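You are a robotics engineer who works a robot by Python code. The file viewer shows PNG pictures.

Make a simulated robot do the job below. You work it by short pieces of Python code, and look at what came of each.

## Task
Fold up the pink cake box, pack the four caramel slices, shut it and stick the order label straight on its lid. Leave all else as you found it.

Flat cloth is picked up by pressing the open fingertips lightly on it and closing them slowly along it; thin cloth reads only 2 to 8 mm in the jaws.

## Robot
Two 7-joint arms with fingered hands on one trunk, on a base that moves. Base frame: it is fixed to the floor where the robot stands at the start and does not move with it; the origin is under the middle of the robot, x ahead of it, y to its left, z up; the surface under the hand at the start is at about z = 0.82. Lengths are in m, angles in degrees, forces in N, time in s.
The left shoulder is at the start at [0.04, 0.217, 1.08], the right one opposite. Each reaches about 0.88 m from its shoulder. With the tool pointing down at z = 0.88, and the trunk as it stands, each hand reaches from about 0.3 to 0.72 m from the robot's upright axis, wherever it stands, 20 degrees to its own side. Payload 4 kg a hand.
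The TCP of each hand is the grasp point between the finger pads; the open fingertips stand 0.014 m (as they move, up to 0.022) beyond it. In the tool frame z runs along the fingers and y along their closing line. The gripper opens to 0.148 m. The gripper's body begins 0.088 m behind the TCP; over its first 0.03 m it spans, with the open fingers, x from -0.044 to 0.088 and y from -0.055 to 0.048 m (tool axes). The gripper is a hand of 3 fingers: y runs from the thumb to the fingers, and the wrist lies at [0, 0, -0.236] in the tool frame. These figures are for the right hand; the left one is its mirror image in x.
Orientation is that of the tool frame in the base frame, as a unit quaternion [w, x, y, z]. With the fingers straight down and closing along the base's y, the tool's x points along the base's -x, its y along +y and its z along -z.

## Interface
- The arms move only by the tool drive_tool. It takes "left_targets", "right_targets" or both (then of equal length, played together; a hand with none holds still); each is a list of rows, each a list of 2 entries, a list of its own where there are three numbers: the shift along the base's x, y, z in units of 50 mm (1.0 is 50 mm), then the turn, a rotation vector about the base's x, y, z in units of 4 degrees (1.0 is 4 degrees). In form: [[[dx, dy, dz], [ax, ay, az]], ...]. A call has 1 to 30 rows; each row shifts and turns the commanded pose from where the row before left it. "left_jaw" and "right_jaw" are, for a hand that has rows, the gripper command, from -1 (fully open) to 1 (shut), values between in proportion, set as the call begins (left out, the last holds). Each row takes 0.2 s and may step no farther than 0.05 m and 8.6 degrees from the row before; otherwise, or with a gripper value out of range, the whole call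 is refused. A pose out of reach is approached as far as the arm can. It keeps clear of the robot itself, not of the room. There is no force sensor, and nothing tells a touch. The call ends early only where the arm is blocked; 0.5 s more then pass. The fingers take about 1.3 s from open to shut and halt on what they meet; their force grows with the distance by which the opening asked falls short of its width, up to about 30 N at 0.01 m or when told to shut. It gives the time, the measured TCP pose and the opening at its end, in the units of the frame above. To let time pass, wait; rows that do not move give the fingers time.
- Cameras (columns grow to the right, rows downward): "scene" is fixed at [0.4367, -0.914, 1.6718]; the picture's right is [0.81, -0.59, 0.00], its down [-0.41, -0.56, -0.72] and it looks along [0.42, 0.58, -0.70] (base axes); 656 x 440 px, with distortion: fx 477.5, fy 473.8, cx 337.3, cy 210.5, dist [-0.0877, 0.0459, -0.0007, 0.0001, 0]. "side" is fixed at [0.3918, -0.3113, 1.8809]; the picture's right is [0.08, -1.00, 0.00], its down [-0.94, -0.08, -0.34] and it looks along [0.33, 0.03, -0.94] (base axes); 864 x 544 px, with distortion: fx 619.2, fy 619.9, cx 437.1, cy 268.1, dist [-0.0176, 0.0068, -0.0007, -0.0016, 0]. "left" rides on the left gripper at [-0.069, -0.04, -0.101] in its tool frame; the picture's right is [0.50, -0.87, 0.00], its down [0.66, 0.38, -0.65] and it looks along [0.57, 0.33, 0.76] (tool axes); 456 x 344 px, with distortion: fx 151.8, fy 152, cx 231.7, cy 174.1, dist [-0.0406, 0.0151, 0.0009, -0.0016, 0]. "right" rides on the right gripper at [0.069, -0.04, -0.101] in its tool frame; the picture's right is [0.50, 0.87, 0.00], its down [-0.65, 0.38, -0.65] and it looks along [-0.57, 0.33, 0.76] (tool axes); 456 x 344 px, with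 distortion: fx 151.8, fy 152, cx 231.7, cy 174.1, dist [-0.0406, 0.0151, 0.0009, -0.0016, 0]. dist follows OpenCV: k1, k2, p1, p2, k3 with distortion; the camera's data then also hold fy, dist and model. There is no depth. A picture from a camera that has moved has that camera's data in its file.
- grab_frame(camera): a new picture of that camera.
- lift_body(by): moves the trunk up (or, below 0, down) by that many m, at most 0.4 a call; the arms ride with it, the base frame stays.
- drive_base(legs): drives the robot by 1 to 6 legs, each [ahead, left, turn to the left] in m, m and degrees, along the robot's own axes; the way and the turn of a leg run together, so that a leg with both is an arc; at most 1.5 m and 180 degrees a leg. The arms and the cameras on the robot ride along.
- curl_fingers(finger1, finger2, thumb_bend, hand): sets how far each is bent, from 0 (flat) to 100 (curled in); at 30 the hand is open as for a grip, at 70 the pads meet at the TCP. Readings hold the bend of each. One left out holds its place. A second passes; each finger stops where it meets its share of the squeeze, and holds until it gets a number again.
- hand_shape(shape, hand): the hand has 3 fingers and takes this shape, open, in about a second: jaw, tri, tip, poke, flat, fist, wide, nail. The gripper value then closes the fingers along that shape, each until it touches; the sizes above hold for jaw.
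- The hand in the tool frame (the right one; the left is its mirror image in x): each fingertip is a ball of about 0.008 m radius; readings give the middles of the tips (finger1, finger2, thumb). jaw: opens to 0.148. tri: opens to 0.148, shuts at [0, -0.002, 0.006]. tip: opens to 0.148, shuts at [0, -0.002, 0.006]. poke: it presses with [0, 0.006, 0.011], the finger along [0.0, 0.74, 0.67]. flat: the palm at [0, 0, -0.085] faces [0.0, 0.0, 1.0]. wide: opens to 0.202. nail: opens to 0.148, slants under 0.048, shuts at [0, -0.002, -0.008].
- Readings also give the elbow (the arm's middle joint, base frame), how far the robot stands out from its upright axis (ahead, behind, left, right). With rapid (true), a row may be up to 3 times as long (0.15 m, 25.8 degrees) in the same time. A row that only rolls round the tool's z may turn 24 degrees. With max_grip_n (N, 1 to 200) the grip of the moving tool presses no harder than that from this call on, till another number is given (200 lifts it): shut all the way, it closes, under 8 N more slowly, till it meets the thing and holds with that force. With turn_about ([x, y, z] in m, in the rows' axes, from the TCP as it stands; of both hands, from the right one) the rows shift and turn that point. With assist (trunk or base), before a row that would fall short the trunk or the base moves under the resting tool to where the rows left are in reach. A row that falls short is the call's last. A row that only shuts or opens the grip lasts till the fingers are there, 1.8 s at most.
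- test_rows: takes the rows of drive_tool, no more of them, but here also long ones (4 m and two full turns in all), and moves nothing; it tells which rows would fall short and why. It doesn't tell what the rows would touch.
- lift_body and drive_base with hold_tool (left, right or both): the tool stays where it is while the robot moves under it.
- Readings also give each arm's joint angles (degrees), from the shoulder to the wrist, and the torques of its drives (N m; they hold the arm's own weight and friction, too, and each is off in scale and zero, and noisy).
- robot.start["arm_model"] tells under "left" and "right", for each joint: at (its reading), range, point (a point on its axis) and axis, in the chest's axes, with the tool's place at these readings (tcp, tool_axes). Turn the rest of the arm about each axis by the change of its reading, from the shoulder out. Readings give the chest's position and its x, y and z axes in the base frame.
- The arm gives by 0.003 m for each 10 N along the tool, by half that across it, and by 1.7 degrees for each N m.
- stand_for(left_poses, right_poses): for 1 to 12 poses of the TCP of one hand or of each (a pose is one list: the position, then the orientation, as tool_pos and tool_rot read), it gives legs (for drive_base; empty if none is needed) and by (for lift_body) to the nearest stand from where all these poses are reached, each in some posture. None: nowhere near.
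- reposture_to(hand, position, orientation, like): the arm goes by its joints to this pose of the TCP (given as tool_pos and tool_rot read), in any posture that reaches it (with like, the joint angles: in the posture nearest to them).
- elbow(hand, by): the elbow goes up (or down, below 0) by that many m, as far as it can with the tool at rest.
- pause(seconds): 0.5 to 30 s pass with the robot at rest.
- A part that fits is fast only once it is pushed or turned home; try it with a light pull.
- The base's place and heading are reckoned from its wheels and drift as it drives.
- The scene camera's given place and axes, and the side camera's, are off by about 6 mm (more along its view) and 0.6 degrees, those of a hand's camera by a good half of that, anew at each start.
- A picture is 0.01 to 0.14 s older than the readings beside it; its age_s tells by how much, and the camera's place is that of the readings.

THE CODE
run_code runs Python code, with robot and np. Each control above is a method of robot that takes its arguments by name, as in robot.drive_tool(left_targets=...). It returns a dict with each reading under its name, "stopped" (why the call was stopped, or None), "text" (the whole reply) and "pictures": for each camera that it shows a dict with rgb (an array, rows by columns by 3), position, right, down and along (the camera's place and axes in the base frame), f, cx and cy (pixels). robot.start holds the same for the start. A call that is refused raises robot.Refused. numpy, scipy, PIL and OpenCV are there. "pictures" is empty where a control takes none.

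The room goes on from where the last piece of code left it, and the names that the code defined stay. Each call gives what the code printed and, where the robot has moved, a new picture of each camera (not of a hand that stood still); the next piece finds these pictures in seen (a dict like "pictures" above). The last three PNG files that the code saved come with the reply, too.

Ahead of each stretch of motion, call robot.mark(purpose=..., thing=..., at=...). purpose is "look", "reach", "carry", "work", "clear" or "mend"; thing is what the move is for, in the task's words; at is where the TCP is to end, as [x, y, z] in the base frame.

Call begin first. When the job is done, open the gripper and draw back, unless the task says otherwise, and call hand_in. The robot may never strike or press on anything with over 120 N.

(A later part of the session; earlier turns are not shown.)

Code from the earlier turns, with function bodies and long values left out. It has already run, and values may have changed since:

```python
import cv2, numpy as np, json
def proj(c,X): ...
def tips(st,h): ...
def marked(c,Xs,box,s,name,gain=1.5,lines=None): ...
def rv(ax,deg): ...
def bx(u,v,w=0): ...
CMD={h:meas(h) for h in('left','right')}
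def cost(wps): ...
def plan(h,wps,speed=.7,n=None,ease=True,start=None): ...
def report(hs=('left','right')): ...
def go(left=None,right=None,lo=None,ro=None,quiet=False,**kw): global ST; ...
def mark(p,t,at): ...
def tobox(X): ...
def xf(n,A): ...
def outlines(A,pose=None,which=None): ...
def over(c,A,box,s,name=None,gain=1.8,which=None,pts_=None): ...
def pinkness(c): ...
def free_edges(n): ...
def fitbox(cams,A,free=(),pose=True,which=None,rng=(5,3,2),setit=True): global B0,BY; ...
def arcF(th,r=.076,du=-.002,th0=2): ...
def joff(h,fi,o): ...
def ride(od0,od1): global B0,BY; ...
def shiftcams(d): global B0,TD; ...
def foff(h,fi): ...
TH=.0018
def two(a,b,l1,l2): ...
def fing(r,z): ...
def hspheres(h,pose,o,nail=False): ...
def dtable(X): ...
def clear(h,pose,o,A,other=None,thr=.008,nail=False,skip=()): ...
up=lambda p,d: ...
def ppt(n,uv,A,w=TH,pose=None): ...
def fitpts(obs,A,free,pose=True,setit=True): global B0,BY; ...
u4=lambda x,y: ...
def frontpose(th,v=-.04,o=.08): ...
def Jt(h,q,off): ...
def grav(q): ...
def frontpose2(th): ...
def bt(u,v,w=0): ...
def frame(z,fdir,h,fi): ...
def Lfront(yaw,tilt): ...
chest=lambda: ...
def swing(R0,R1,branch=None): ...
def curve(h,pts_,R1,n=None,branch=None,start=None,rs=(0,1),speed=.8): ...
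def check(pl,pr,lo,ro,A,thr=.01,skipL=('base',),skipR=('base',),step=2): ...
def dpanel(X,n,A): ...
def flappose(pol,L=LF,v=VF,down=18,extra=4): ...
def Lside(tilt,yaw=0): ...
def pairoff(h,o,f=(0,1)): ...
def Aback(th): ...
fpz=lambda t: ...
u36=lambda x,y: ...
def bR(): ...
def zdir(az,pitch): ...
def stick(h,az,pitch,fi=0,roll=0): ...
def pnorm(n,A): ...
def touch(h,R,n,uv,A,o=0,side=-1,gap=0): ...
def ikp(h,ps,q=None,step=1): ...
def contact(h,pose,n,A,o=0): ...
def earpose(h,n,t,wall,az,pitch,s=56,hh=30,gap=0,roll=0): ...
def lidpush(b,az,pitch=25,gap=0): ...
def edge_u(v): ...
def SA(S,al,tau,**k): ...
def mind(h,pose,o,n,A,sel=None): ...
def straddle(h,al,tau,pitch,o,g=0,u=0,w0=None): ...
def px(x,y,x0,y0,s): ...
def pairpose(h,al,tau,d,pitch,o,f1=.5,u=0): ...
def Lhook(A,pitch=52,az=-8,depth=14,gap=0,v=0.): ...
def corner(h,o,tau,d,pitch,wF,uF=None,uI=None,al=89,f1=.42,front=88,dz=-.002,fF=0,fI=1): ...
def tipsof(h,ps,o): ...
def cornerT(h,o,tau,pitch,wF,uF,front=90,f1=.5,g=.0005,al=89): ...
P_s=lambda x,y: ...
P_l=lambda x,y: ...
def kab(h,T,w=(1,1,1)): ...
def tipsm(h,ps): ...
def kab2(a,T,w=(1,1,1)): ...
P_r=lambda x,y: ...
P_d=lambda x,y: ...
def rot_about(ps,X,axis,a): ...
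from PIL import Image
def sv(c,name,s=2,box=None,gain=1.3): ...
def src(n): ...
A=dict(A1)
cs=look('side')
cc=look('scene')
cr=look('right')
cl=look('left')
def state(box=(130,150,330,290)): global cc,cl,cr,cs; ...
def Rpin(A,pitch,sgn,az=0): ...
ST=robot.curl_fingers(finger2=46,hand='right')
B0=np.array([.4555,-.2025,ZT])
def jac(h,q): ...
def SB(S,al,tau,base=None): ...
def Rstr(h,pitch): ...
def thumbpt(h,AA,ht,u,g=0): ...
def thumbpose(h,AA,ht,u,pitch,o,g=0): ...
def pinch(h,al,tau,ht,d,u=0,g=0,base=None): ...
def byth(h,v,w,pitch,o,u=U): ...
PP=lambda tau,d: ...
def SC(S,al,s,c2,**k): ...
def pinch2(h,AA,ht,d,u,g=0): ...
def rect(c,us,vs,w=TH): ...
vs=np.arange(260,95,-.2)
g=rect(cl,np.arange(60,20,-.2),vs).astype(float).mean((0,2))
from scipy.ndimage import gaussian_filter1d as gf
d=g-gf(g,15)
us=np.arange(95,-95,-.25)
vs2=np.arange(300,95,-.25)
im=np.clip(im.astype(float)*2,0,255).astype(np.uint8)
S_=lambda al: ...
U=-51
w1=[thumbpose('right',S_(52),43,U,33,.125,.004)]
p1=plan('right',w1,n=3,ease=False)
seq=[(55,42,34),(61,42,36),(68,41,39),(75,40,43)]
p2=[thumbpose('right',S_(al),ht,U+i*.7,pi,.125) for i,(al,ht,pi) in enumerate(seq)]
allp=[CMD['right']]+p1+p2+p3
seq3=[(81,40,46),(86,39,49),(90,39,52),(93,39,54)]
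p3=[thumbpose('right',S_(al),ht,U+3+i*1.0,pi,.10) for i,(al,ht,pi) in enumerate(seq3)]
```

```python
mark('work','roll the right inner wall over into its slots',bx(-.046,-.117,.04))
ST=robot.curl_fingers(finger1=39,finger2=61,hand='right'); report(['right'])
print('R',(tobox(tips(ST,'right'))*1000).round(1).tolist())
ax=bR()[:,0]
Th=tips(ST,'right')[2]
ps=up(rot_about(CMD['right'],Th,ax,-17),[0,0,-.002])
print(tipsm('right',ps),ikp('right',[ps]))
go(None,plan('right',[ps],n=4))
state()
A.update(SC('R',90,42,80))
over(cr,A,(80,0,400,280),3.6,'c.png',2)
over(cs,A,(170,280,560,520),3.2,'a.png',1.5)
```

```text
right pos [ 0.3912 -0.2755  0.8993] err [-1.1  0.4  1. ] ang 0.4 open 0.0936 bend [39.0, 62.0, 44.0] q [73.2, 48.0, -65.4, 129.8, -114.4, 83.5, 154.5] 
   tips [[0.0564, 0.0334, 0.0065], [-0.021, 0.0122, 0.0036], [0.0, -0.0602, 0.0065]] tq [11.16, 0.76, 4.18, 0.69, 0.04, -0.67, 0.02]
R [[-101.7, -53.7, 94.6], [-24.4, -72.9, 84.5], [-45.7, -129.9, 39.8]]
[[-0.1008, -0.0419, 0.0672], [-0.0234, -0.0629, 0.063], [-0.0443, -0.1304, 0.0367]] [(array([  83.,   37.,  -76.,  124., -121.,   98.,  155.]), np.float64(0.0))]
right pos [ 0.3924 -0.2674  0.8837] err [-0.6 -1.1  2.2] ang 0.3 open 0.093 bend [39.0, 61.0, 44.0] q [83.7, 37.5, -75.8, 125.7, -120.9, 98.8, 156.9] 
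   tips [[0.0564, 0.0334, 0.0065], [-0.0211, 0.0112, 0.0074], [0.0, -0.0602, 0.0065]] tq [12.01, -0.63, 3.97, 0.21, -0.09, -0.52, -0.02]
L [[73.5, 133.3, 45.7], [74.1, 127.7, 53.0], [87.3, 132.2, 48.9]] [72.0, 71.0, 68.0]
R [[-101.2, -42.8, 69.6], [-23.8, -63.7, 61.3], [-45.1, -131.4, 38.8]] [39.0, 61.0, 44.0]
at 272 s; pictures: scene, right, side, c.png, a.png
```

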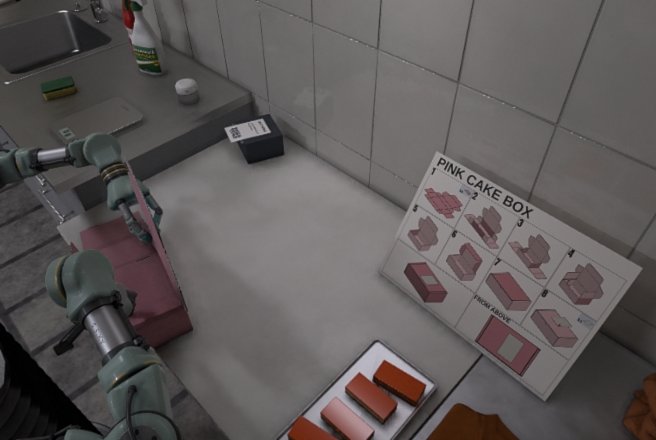

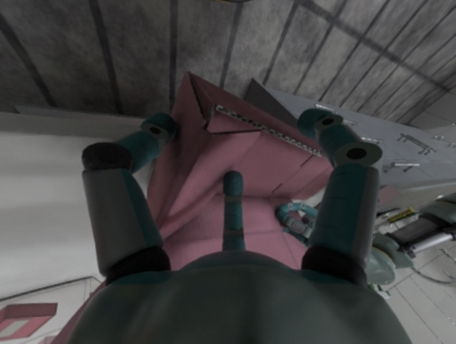

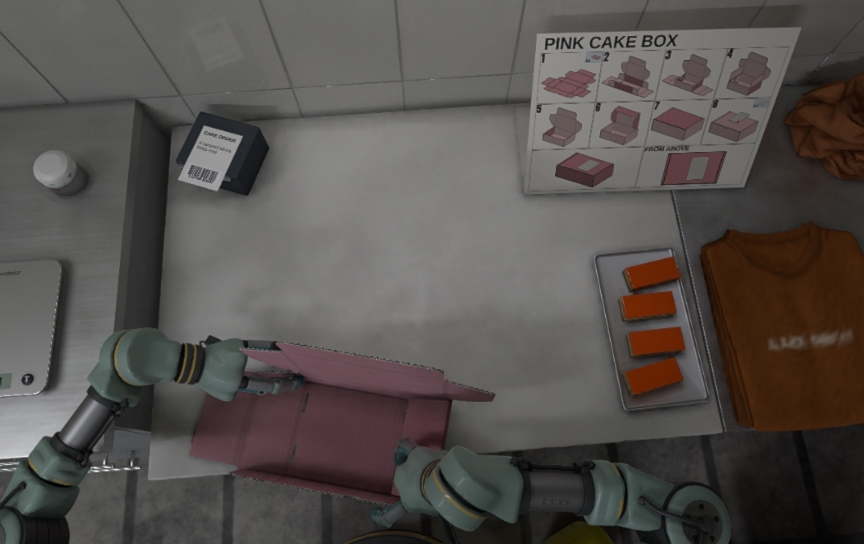

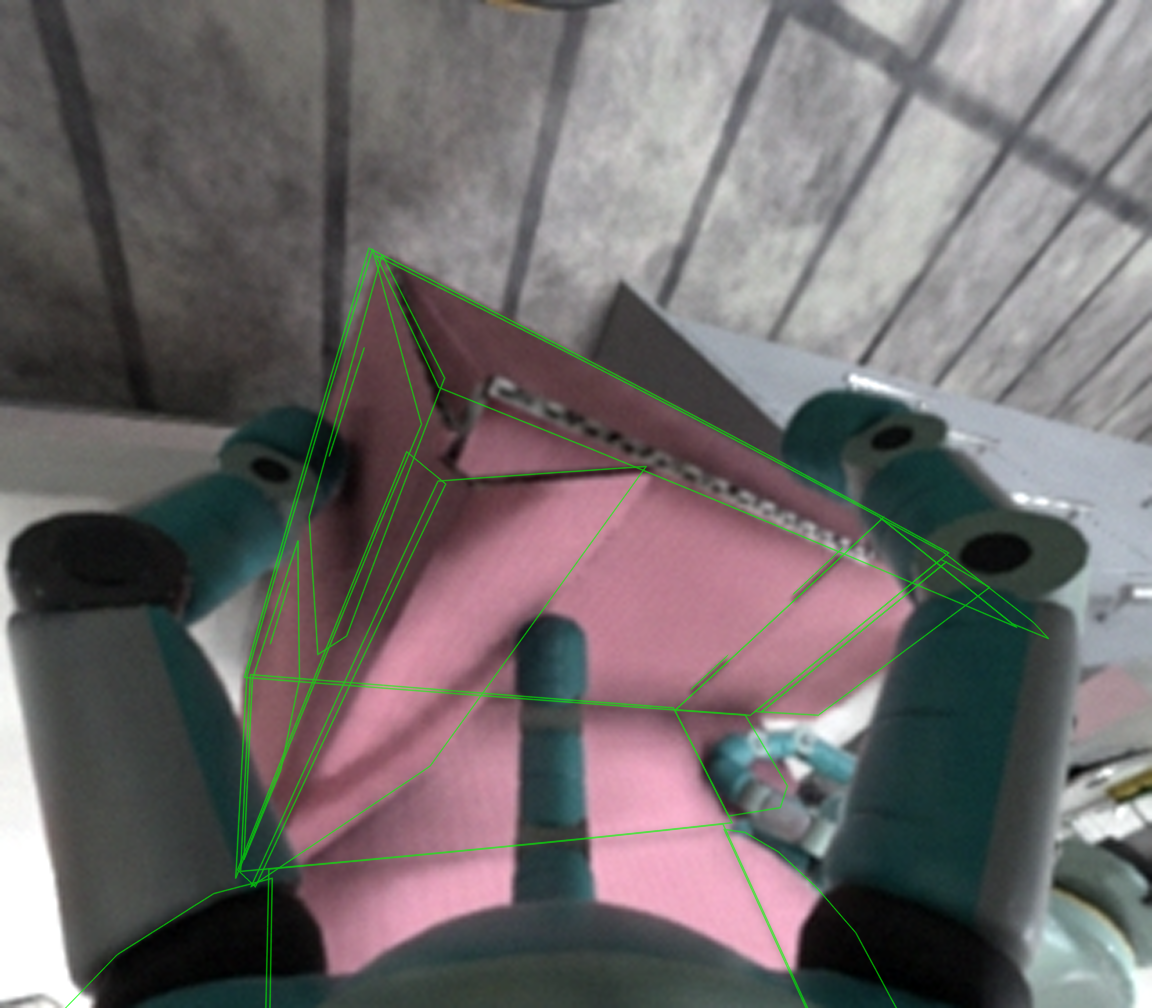

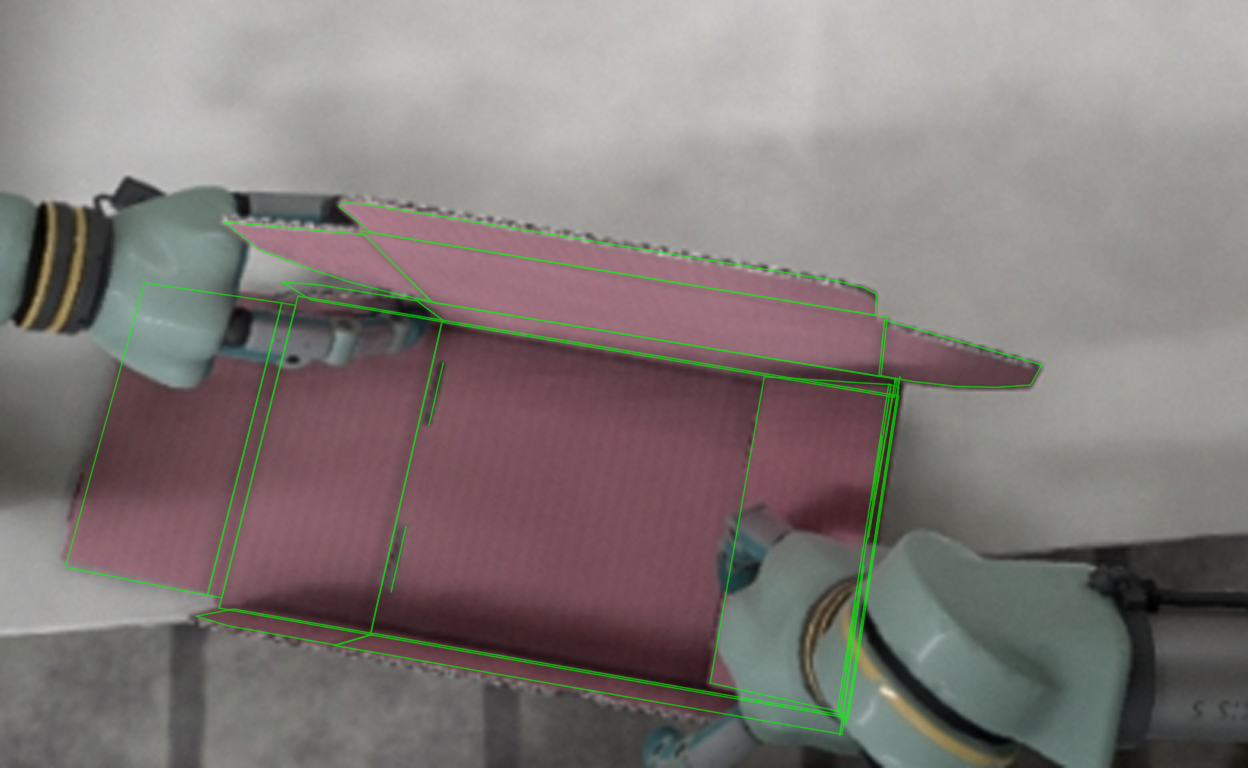

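```python
ST=robot.curl_fingers(finger1=46.5,thumb_bend=70,hand='right'); report(['right'])
state()
A.update(front=90)
fitbox([cs,cc],A,['front','back','lid','tuck'],rng=(4,3,2))
over(cr,A,(150,50,330,200),6,'c.png',2.2)
over(cs,A,(170,280,560,520),3.2,'a.png',1.5)
print('R',(tobox(tips(ST,'right'))*1000).round(1).tolist())
```

```text
right pos [ 0.391  -0.2686  0.8819] err [-2.  -2.3  0.4] ang 0.6 open 0.0766 bend [46.0, 61.0, 45.0] q [83.7, 37.5, -76.0, 125.6, -120.8, 99.2, 156.8] 
   tips [[0.0447, 0.0264, 0.0069], [-0.0214, 0.0111, 0.0067], [0.001, -0.0541, 0.0058]] tq [12.97, -1.69, 5.04, -0.51, -0.78, -1.49, -0.08]
L [[73.5, 133.5, 45.7], [74.2, 128.0, 53.0], [87.4, 132.4, 48.9]] [72.0, 71.0, 68.0]
R [[-90.7, -50.5, 65.1], [-24.8, -65.5, 60.0], [-47.7, -127.4, 40.1]] [46.0, 61.0, 45.0]
fit 578 rms 0.83 [ 0.4403 -0.194  -5.5126 91.728  89.4482 -0.836   1.1601] ['front', 'back', 'lid', 'tuck']
R [[-86.9, -52.3, 65.1], [-20.6, -66.0, 60.0], [-42.4, -128.4, 40.1]]
at 273 s; pictures: scene, right, side, c.png, a.png
```

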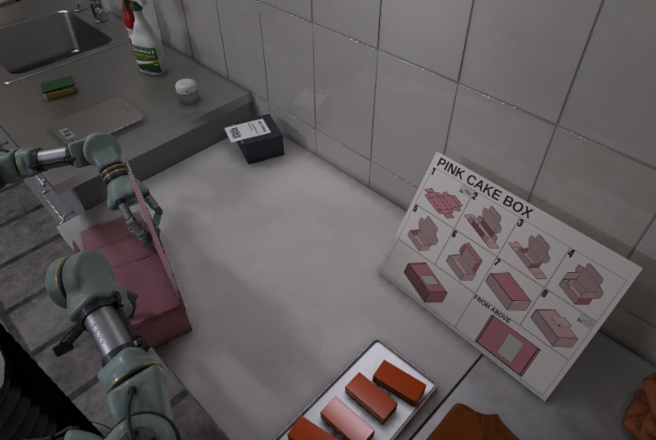

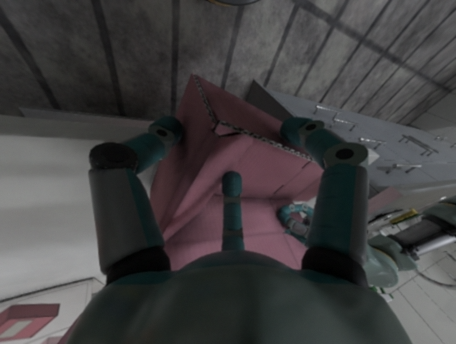

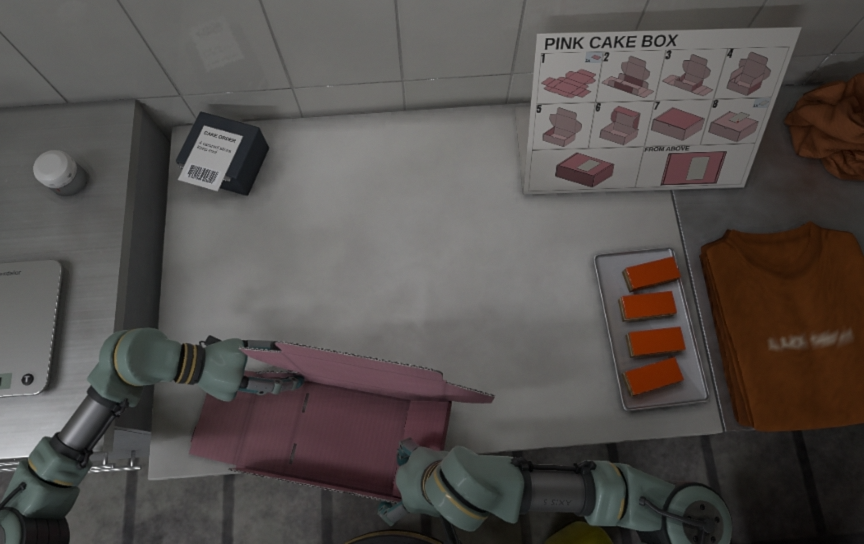

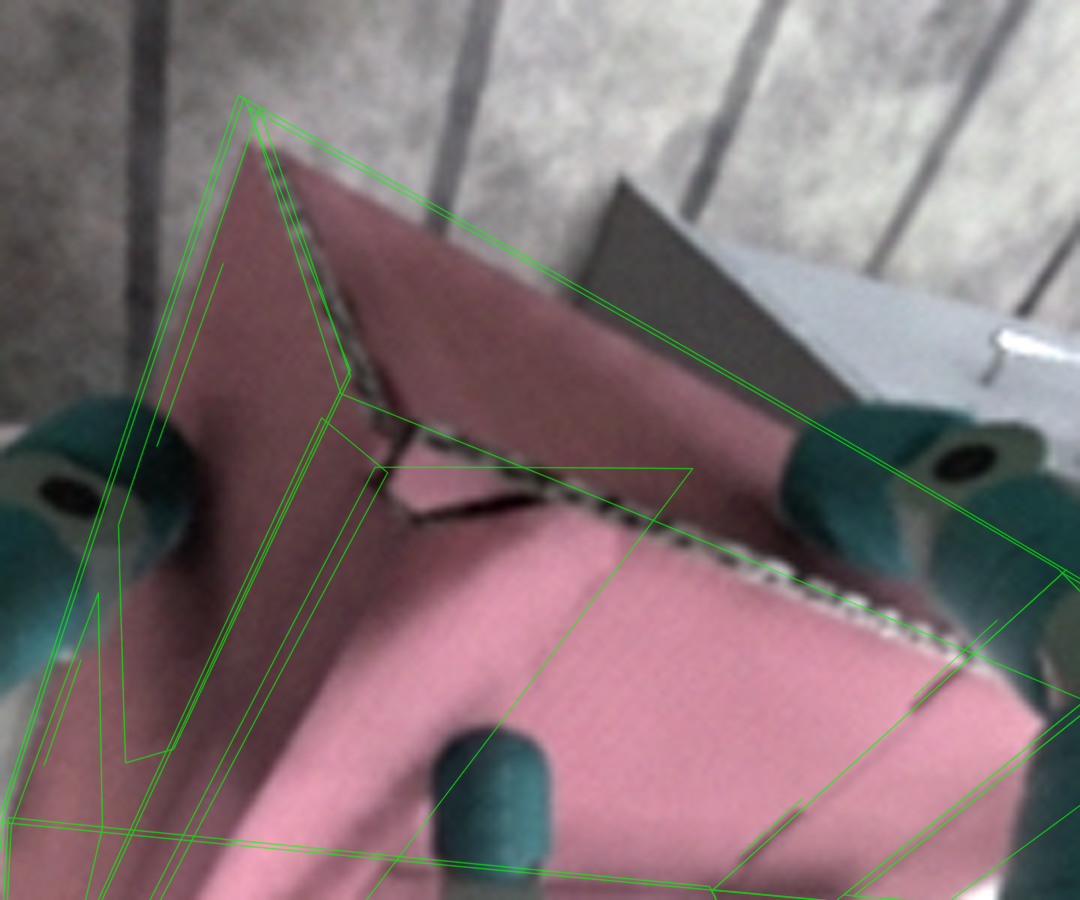

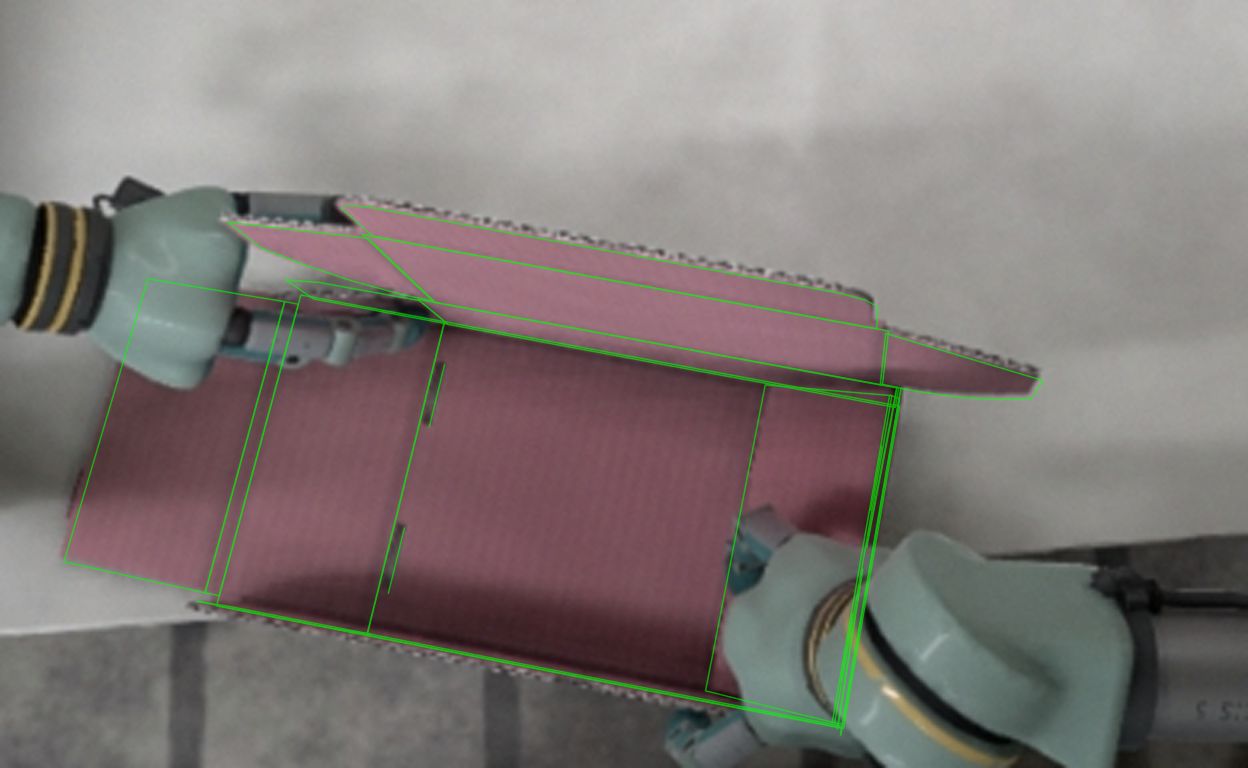

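```python
ax=bR()[:,0]
C0=CMD['right']; f1o=np.array(ST['right_fingertips'][1]); F0=C0[0]+C0[1]@f1o
def cpose(v,w,pitch,du=0):
    R=rv(ax,-(pitch-71))@C0[1]; return (F0+bR()@np.array([du,v+66,w-60])/1000-R@f1o,R)
W=[cpose(-72.8,52.9,77),cpose(-81.5,47.3,81),cpose(-89,42.6,86)]
pr=[]; last=C0
for w_,n in zip(W,(5,6,5)): pr+=plan('right',[w_],n=n,ease=False,start=last); last=w_
print([(q.tolist(),e) for q,e in ikp('right',pr)][::5])
go(None,pr)
state()
A.update(SC('R',90,65,93))
over(cr,A,(150,30,330,200),6,'c.png',2.2)
marked(cr,None,(150,30,330,200),6,'b.png',2.2)
```

```text
[([84.0, 37.0, -77.0, 124.0, -121.0, 99.0, 155.0], np.float64(0.0002)), ([87.0, 35.0, -81.0, 122.0, -122.0, 103.0, 155.0], np.float64(0.0)), ([88.0, 34.0, -83.0, 122.0, -122.0, 106.0, 154.0], np.float64(0.0)), ([90.0, 32.0, -86.0, 121.0, -123.0, 109.0, 153.0], np.float64(0.0))]
right pos [ 0.3904 -0.2858  0.8691] err [-0.5  2.3  1.7] ang 0.5 open 0.062 bend [46.0, 59.0, 54.0] q [90.3, 31.8, -85.1, 122.0, -122.9, 109.2, 154.5] 
   tips [[0.0461, 0.0252, 0.0063], [-0.0245, 0.0141, 0.0067], [-0.0004, -0.0355, 0.0056]] tq [13.02, -0.79, 3.88, 0.14, 0.16, -0.04, 0.02]
L [[73.9, 134.9, 45.6], [74.7, 129.4, 52.9], [87.8, 134.1, 48.8]] [72.0, 71.0, 68.0]
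R [[-87.4, -71.3, 45.9], [-16.6, -81.1, 44.4], [-39.8, -131.1, 41.7]] [46.0, 59.0, 54.0]
at 277 s; pictures: scene, right, side, c.png, b.png
```

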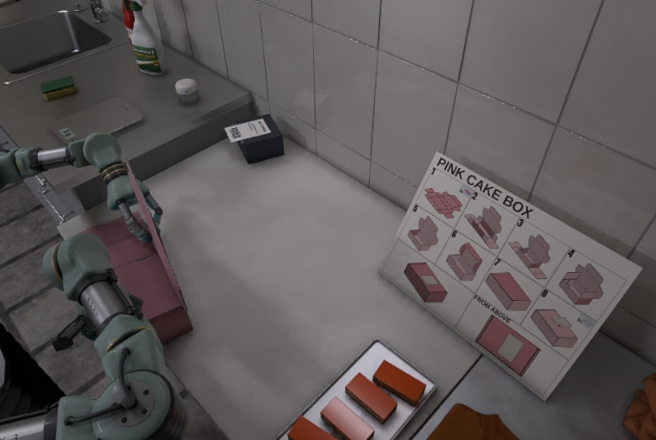

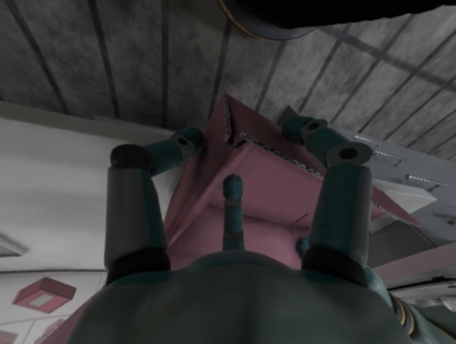

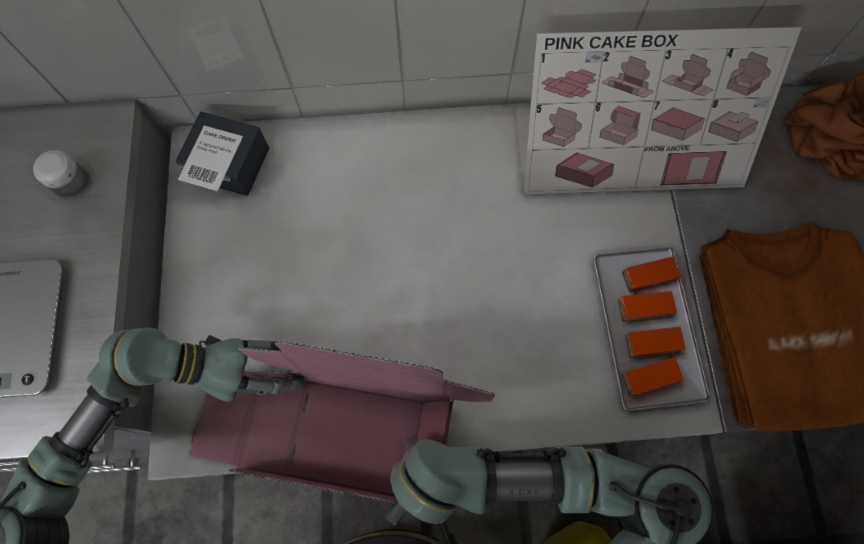

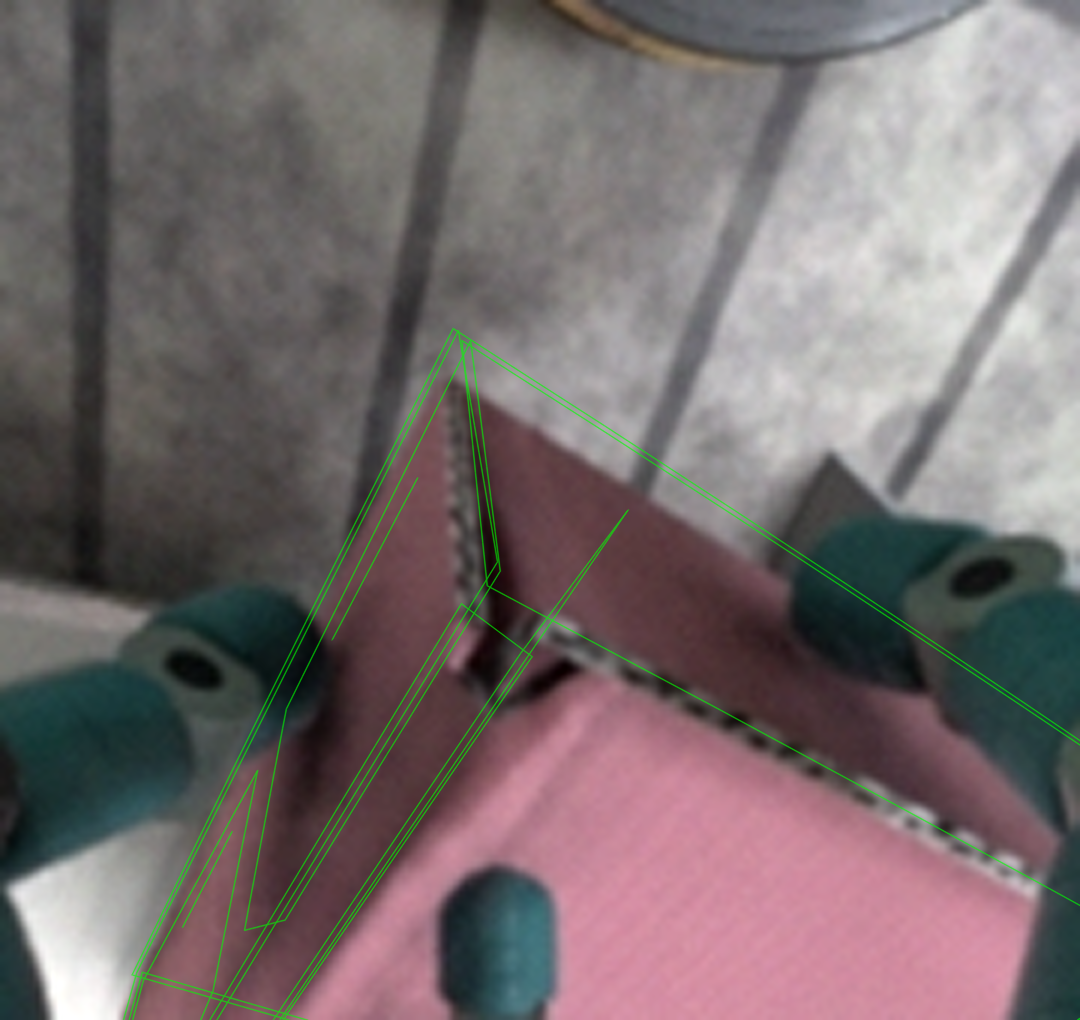

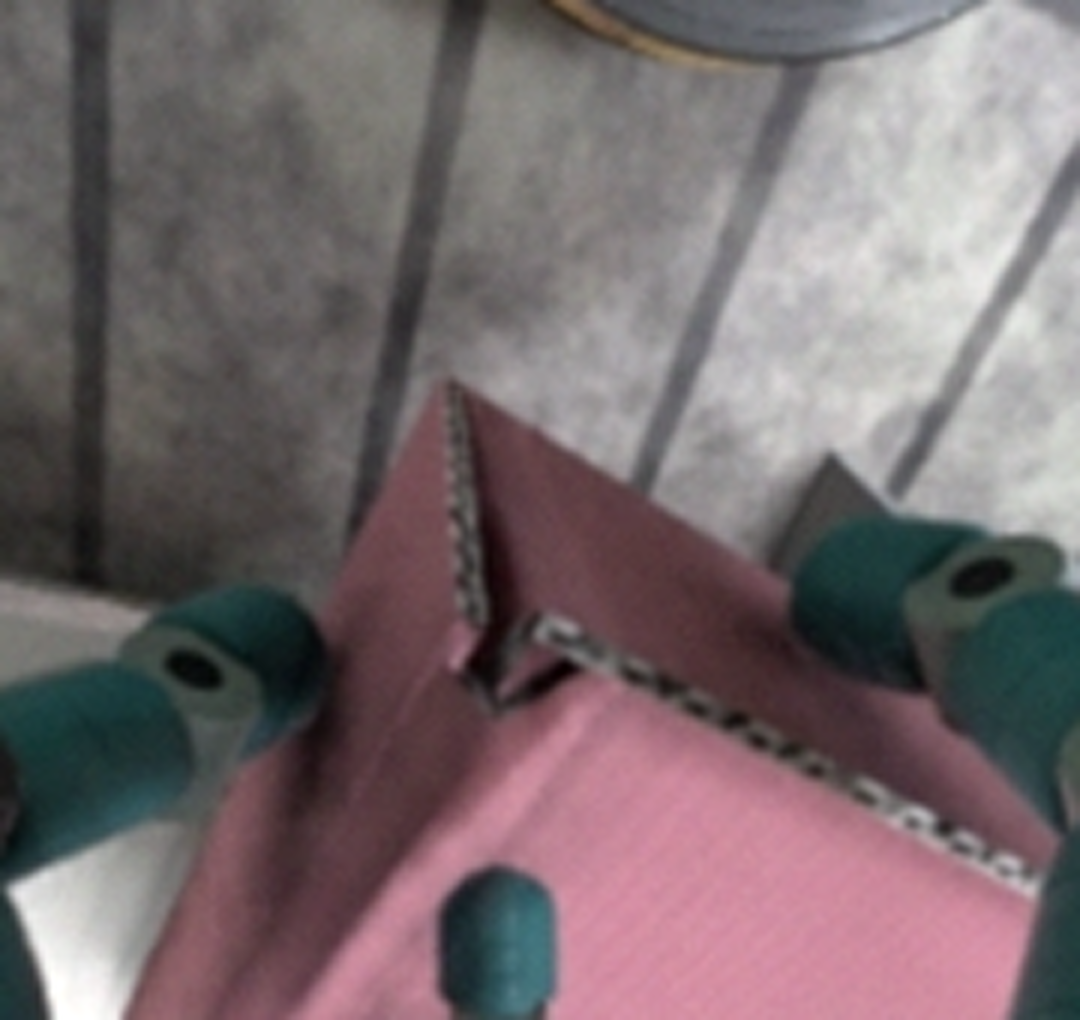

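```python
W=[cpose(-96.5,37.5,93,-1),cpose(-103,33,100,-1),cpose(-109,29,105,-1),cpose(-114,26,107,-1)]
pr=[CMD['right']]; last=CMD['right']
for w_,n in zip(W,(5,4,4,4)): pr+=plan('right',[w_],n=n,ease=False,start=last); last=w_
print([(q.tolist(),e) for q,e in ikp('right',pr)][::5])
go(None,pr+[pr[-1]]*2,max_grip_n=24)
state()
A.update(SC('R',90,80,100))
over(cr,A,(150,30,330,200),6,'c.png',2.2)
marked(cr,None,(150,30,330,200),6,'b.png',2.2)
```

```text
[([90.0, 32.0, -86.0, 121.0, -123.0, 109.0, 153.0], np.float64(0.0001)), ([93.0, 28.0, -90.0, 119.0, -123.0, 114.0, 152.0], np.float64(0.0001)), ([96.0, 24.0, -95.0, 116.0, -124.0, 118.0, 151.0], np.float64(0.0001)), ([97.0, 21.0, -98.0, 114.0, -124.0, 121.0, 150.0], np.float64(0.0))]
right pos [ 0.3865 -0.3085  0.8553] err [-1.3  1.4  0.7] ang 0.3 open 0.0436 bend [46.0, 56.0, 63.0] q [97.5, 21.3, -98.4, 114.9, -123.7, 121.5, 150.4] 
   tips [[0.0452, 0.0259, 0.0057], [-0.0283, 0.017, 0.0073], [0.0004, -0.0101, -0.0019]] tq [12.74, -0.48, 3.83, 0.04, 0.19, 0.02, 0.15]
L [[73.9, 134.5, 45.6], [74.7, 129.0, 52.9], [87.8, 133.6, 48.8]] [72.0, 71.0, 68.0]
R [[-88.2, -96.6, 24.0], [-14.6, -104.5, 24.0], [-42.7, -128.2, 41.0]] [46.0, 56.0, 63.0]
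at 281 s; pictures: scene, right, side, c.png, b.png
```

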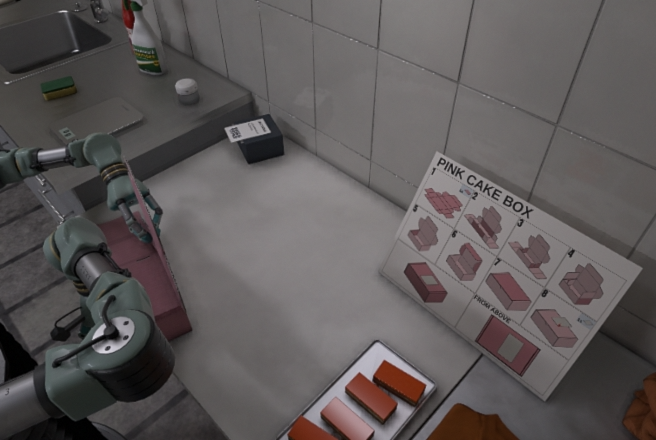

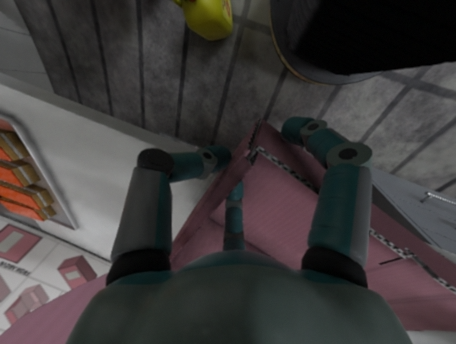

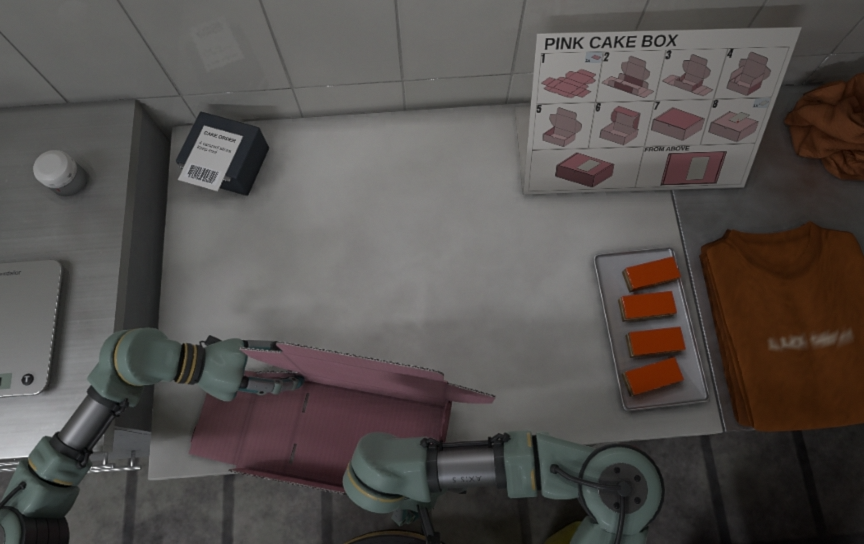

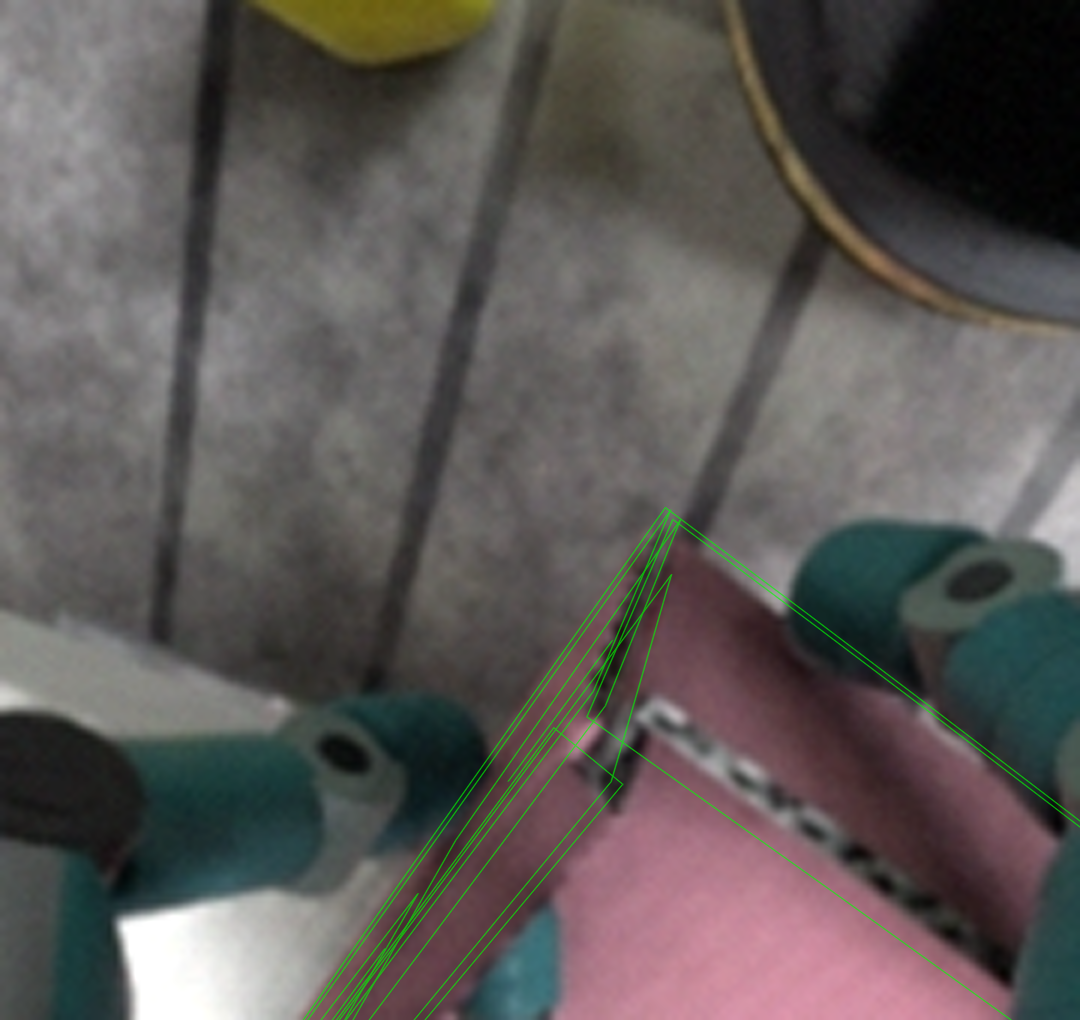

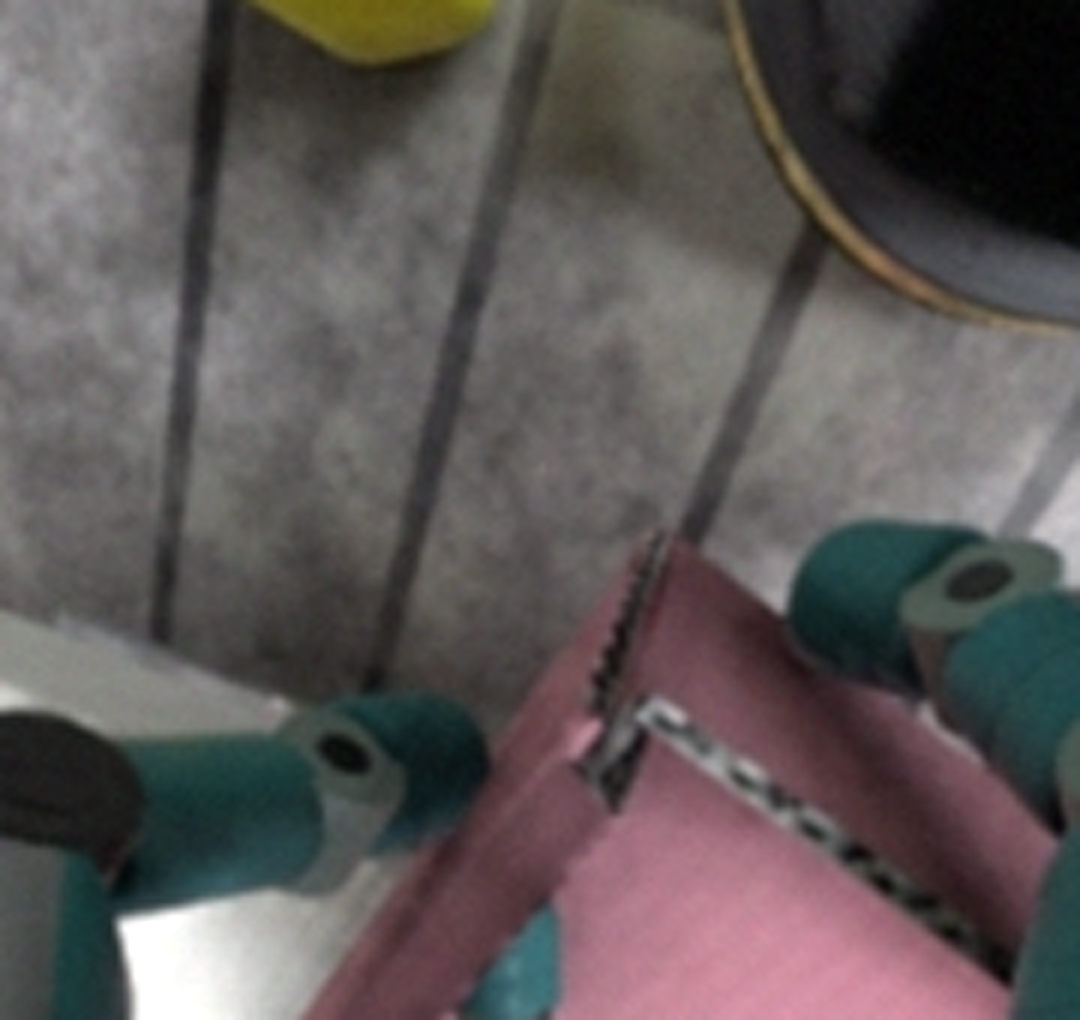

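```python
cr0=cr
ST=robot.curl_fingers(finger1=48,hand='right'); report(['right'])
state()
bb=(215,105,295,195)
a=marked(cr0,None,bb,7,None,2.4); b=marked(cr,None,bb,7,None,2.4)
Image.fromarray(np.hstack([a,b])).save('b.png')
marked(cc,None,(120,270,220,360),9,'a.png',2.2)
marked(cs,None,(390,375,480,465),9,'c.png',2.4)
```

```text
right pos [ 0.3865 -0.3086  0.8551] err [-1.3  1.3  0.5] ang 0.3 open 0.0417 bend [47.0, 56.0, 63.0] q [97.5, 21.3, -98.4, 114.8, -123.7, 121.5, 150.3] 
   tips [[0.0445, 0.0248, 0.0062], [-0.0283, 0.017, 0.0073], [0.0004, -0.0101, -0.0019]] tq [13.32, -0.48, 4.18, -0.25, -0.03, -0.17, 0.12]
L [[73.9, 134.5, 45.6], [74.7, 129.0, 52.9], [87.8, 133.7, 48.8]] [72.0, 71.0, 68.0]
R [[-87.5, -97.9, 23.7], [-14.6, -104.6, 23.8], [-42.7, -128.3, 40.8]] [47.0, 56.0, 63.0]
at 282 s; pictures: scene, side, b.png, a.png, c.png
```

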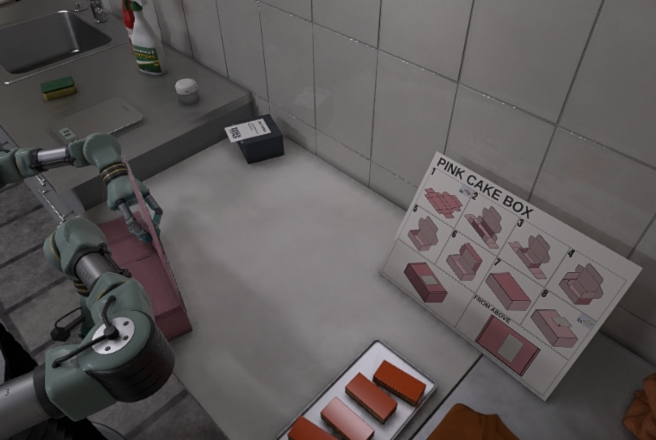

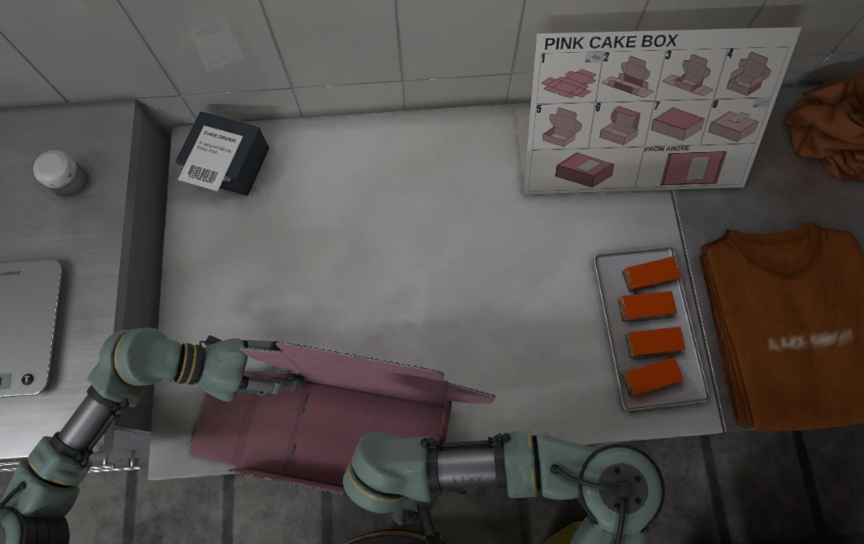

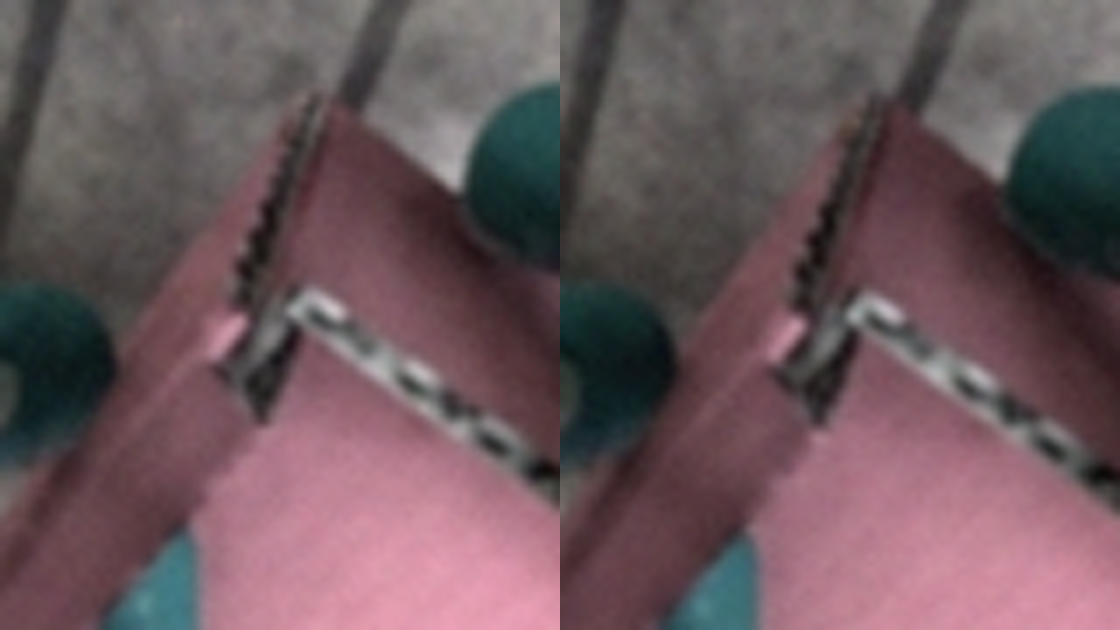

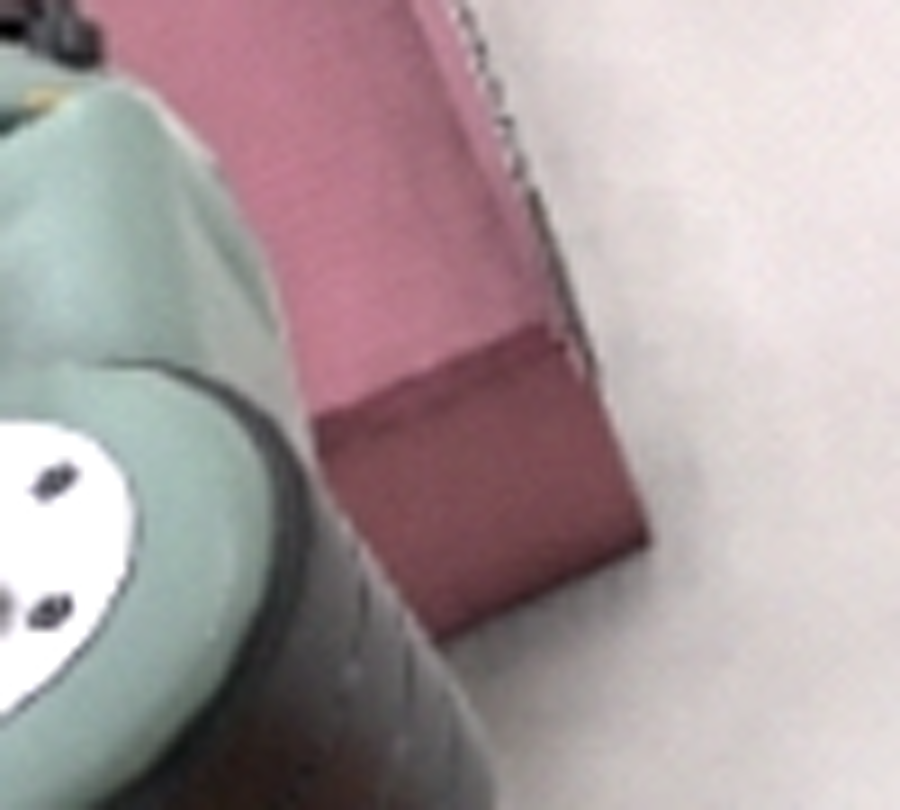

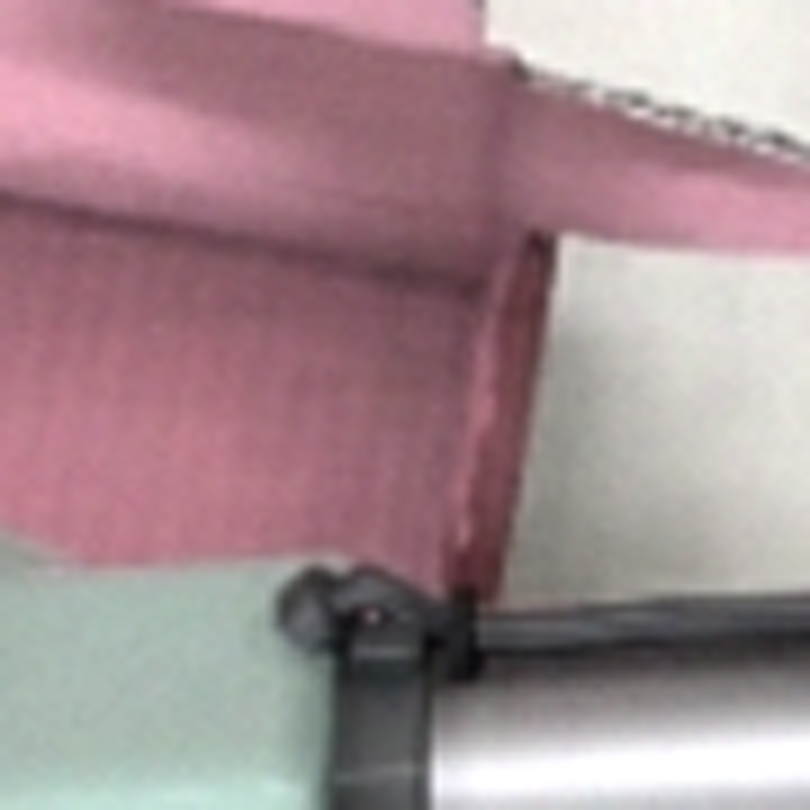

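```python
cs0=cs; cr0=cr
go(None,[up(CMD['right'],[0,-.002,-.001]),up(CMD['right'],[0,-.003,-.002])],max_grip_n=35,quiet=True)
ST=robot.curl_fingers(finger2=70,thumb_bend=74,hand='right'); report(['right'])
state()
bb=(215,105,295,195)
a=marked(cr0,None,bb,7,None,2.4); b=marked(cr,None,bb,7,None,2.4)
Image.fromarray(np.hstack([a,b])).save('b.png')
bb=(420,390,470,450)
Image.fromarray(np.hstack([marked(cs0,None,bb,12,None,2.4),marked(cs,None,bb,12,None,2.4)])).save('c.png')
```

```text
right pos [ 0.3884 -0.3145  0.8554] err [ 0.9 -1.6  2.8] ang 0.7 open 0.038 bend [48.0, 57.0, 68.0] q [97.6, 21.8, -98.6, 115.5, -124.2, 121.3, 150.4] 
   tips [[0.0436, 0.0237, 0.0055], [-0.0245, 0.0182, 0.011], [0.0008, -0.0057, 0.0028]] tq [12.31, -0.65, 3.26, -0.04, -0.09, -0.22, 0.16]
L [[73.8, 134.6, 45.5], [74.5, 129.1, 52.8], [87.6, 133.7, 48.7]] [72.0, 71.0, 68.0]
R [[-84.1, -104.7, 24.5], [-15.9, -110.1, 20.6], [-40.7, -131.2, 35.4]] [48.0, 57.0, 68.0]
at 284 s; pictures: scene, right, side, b.png, c.png
```

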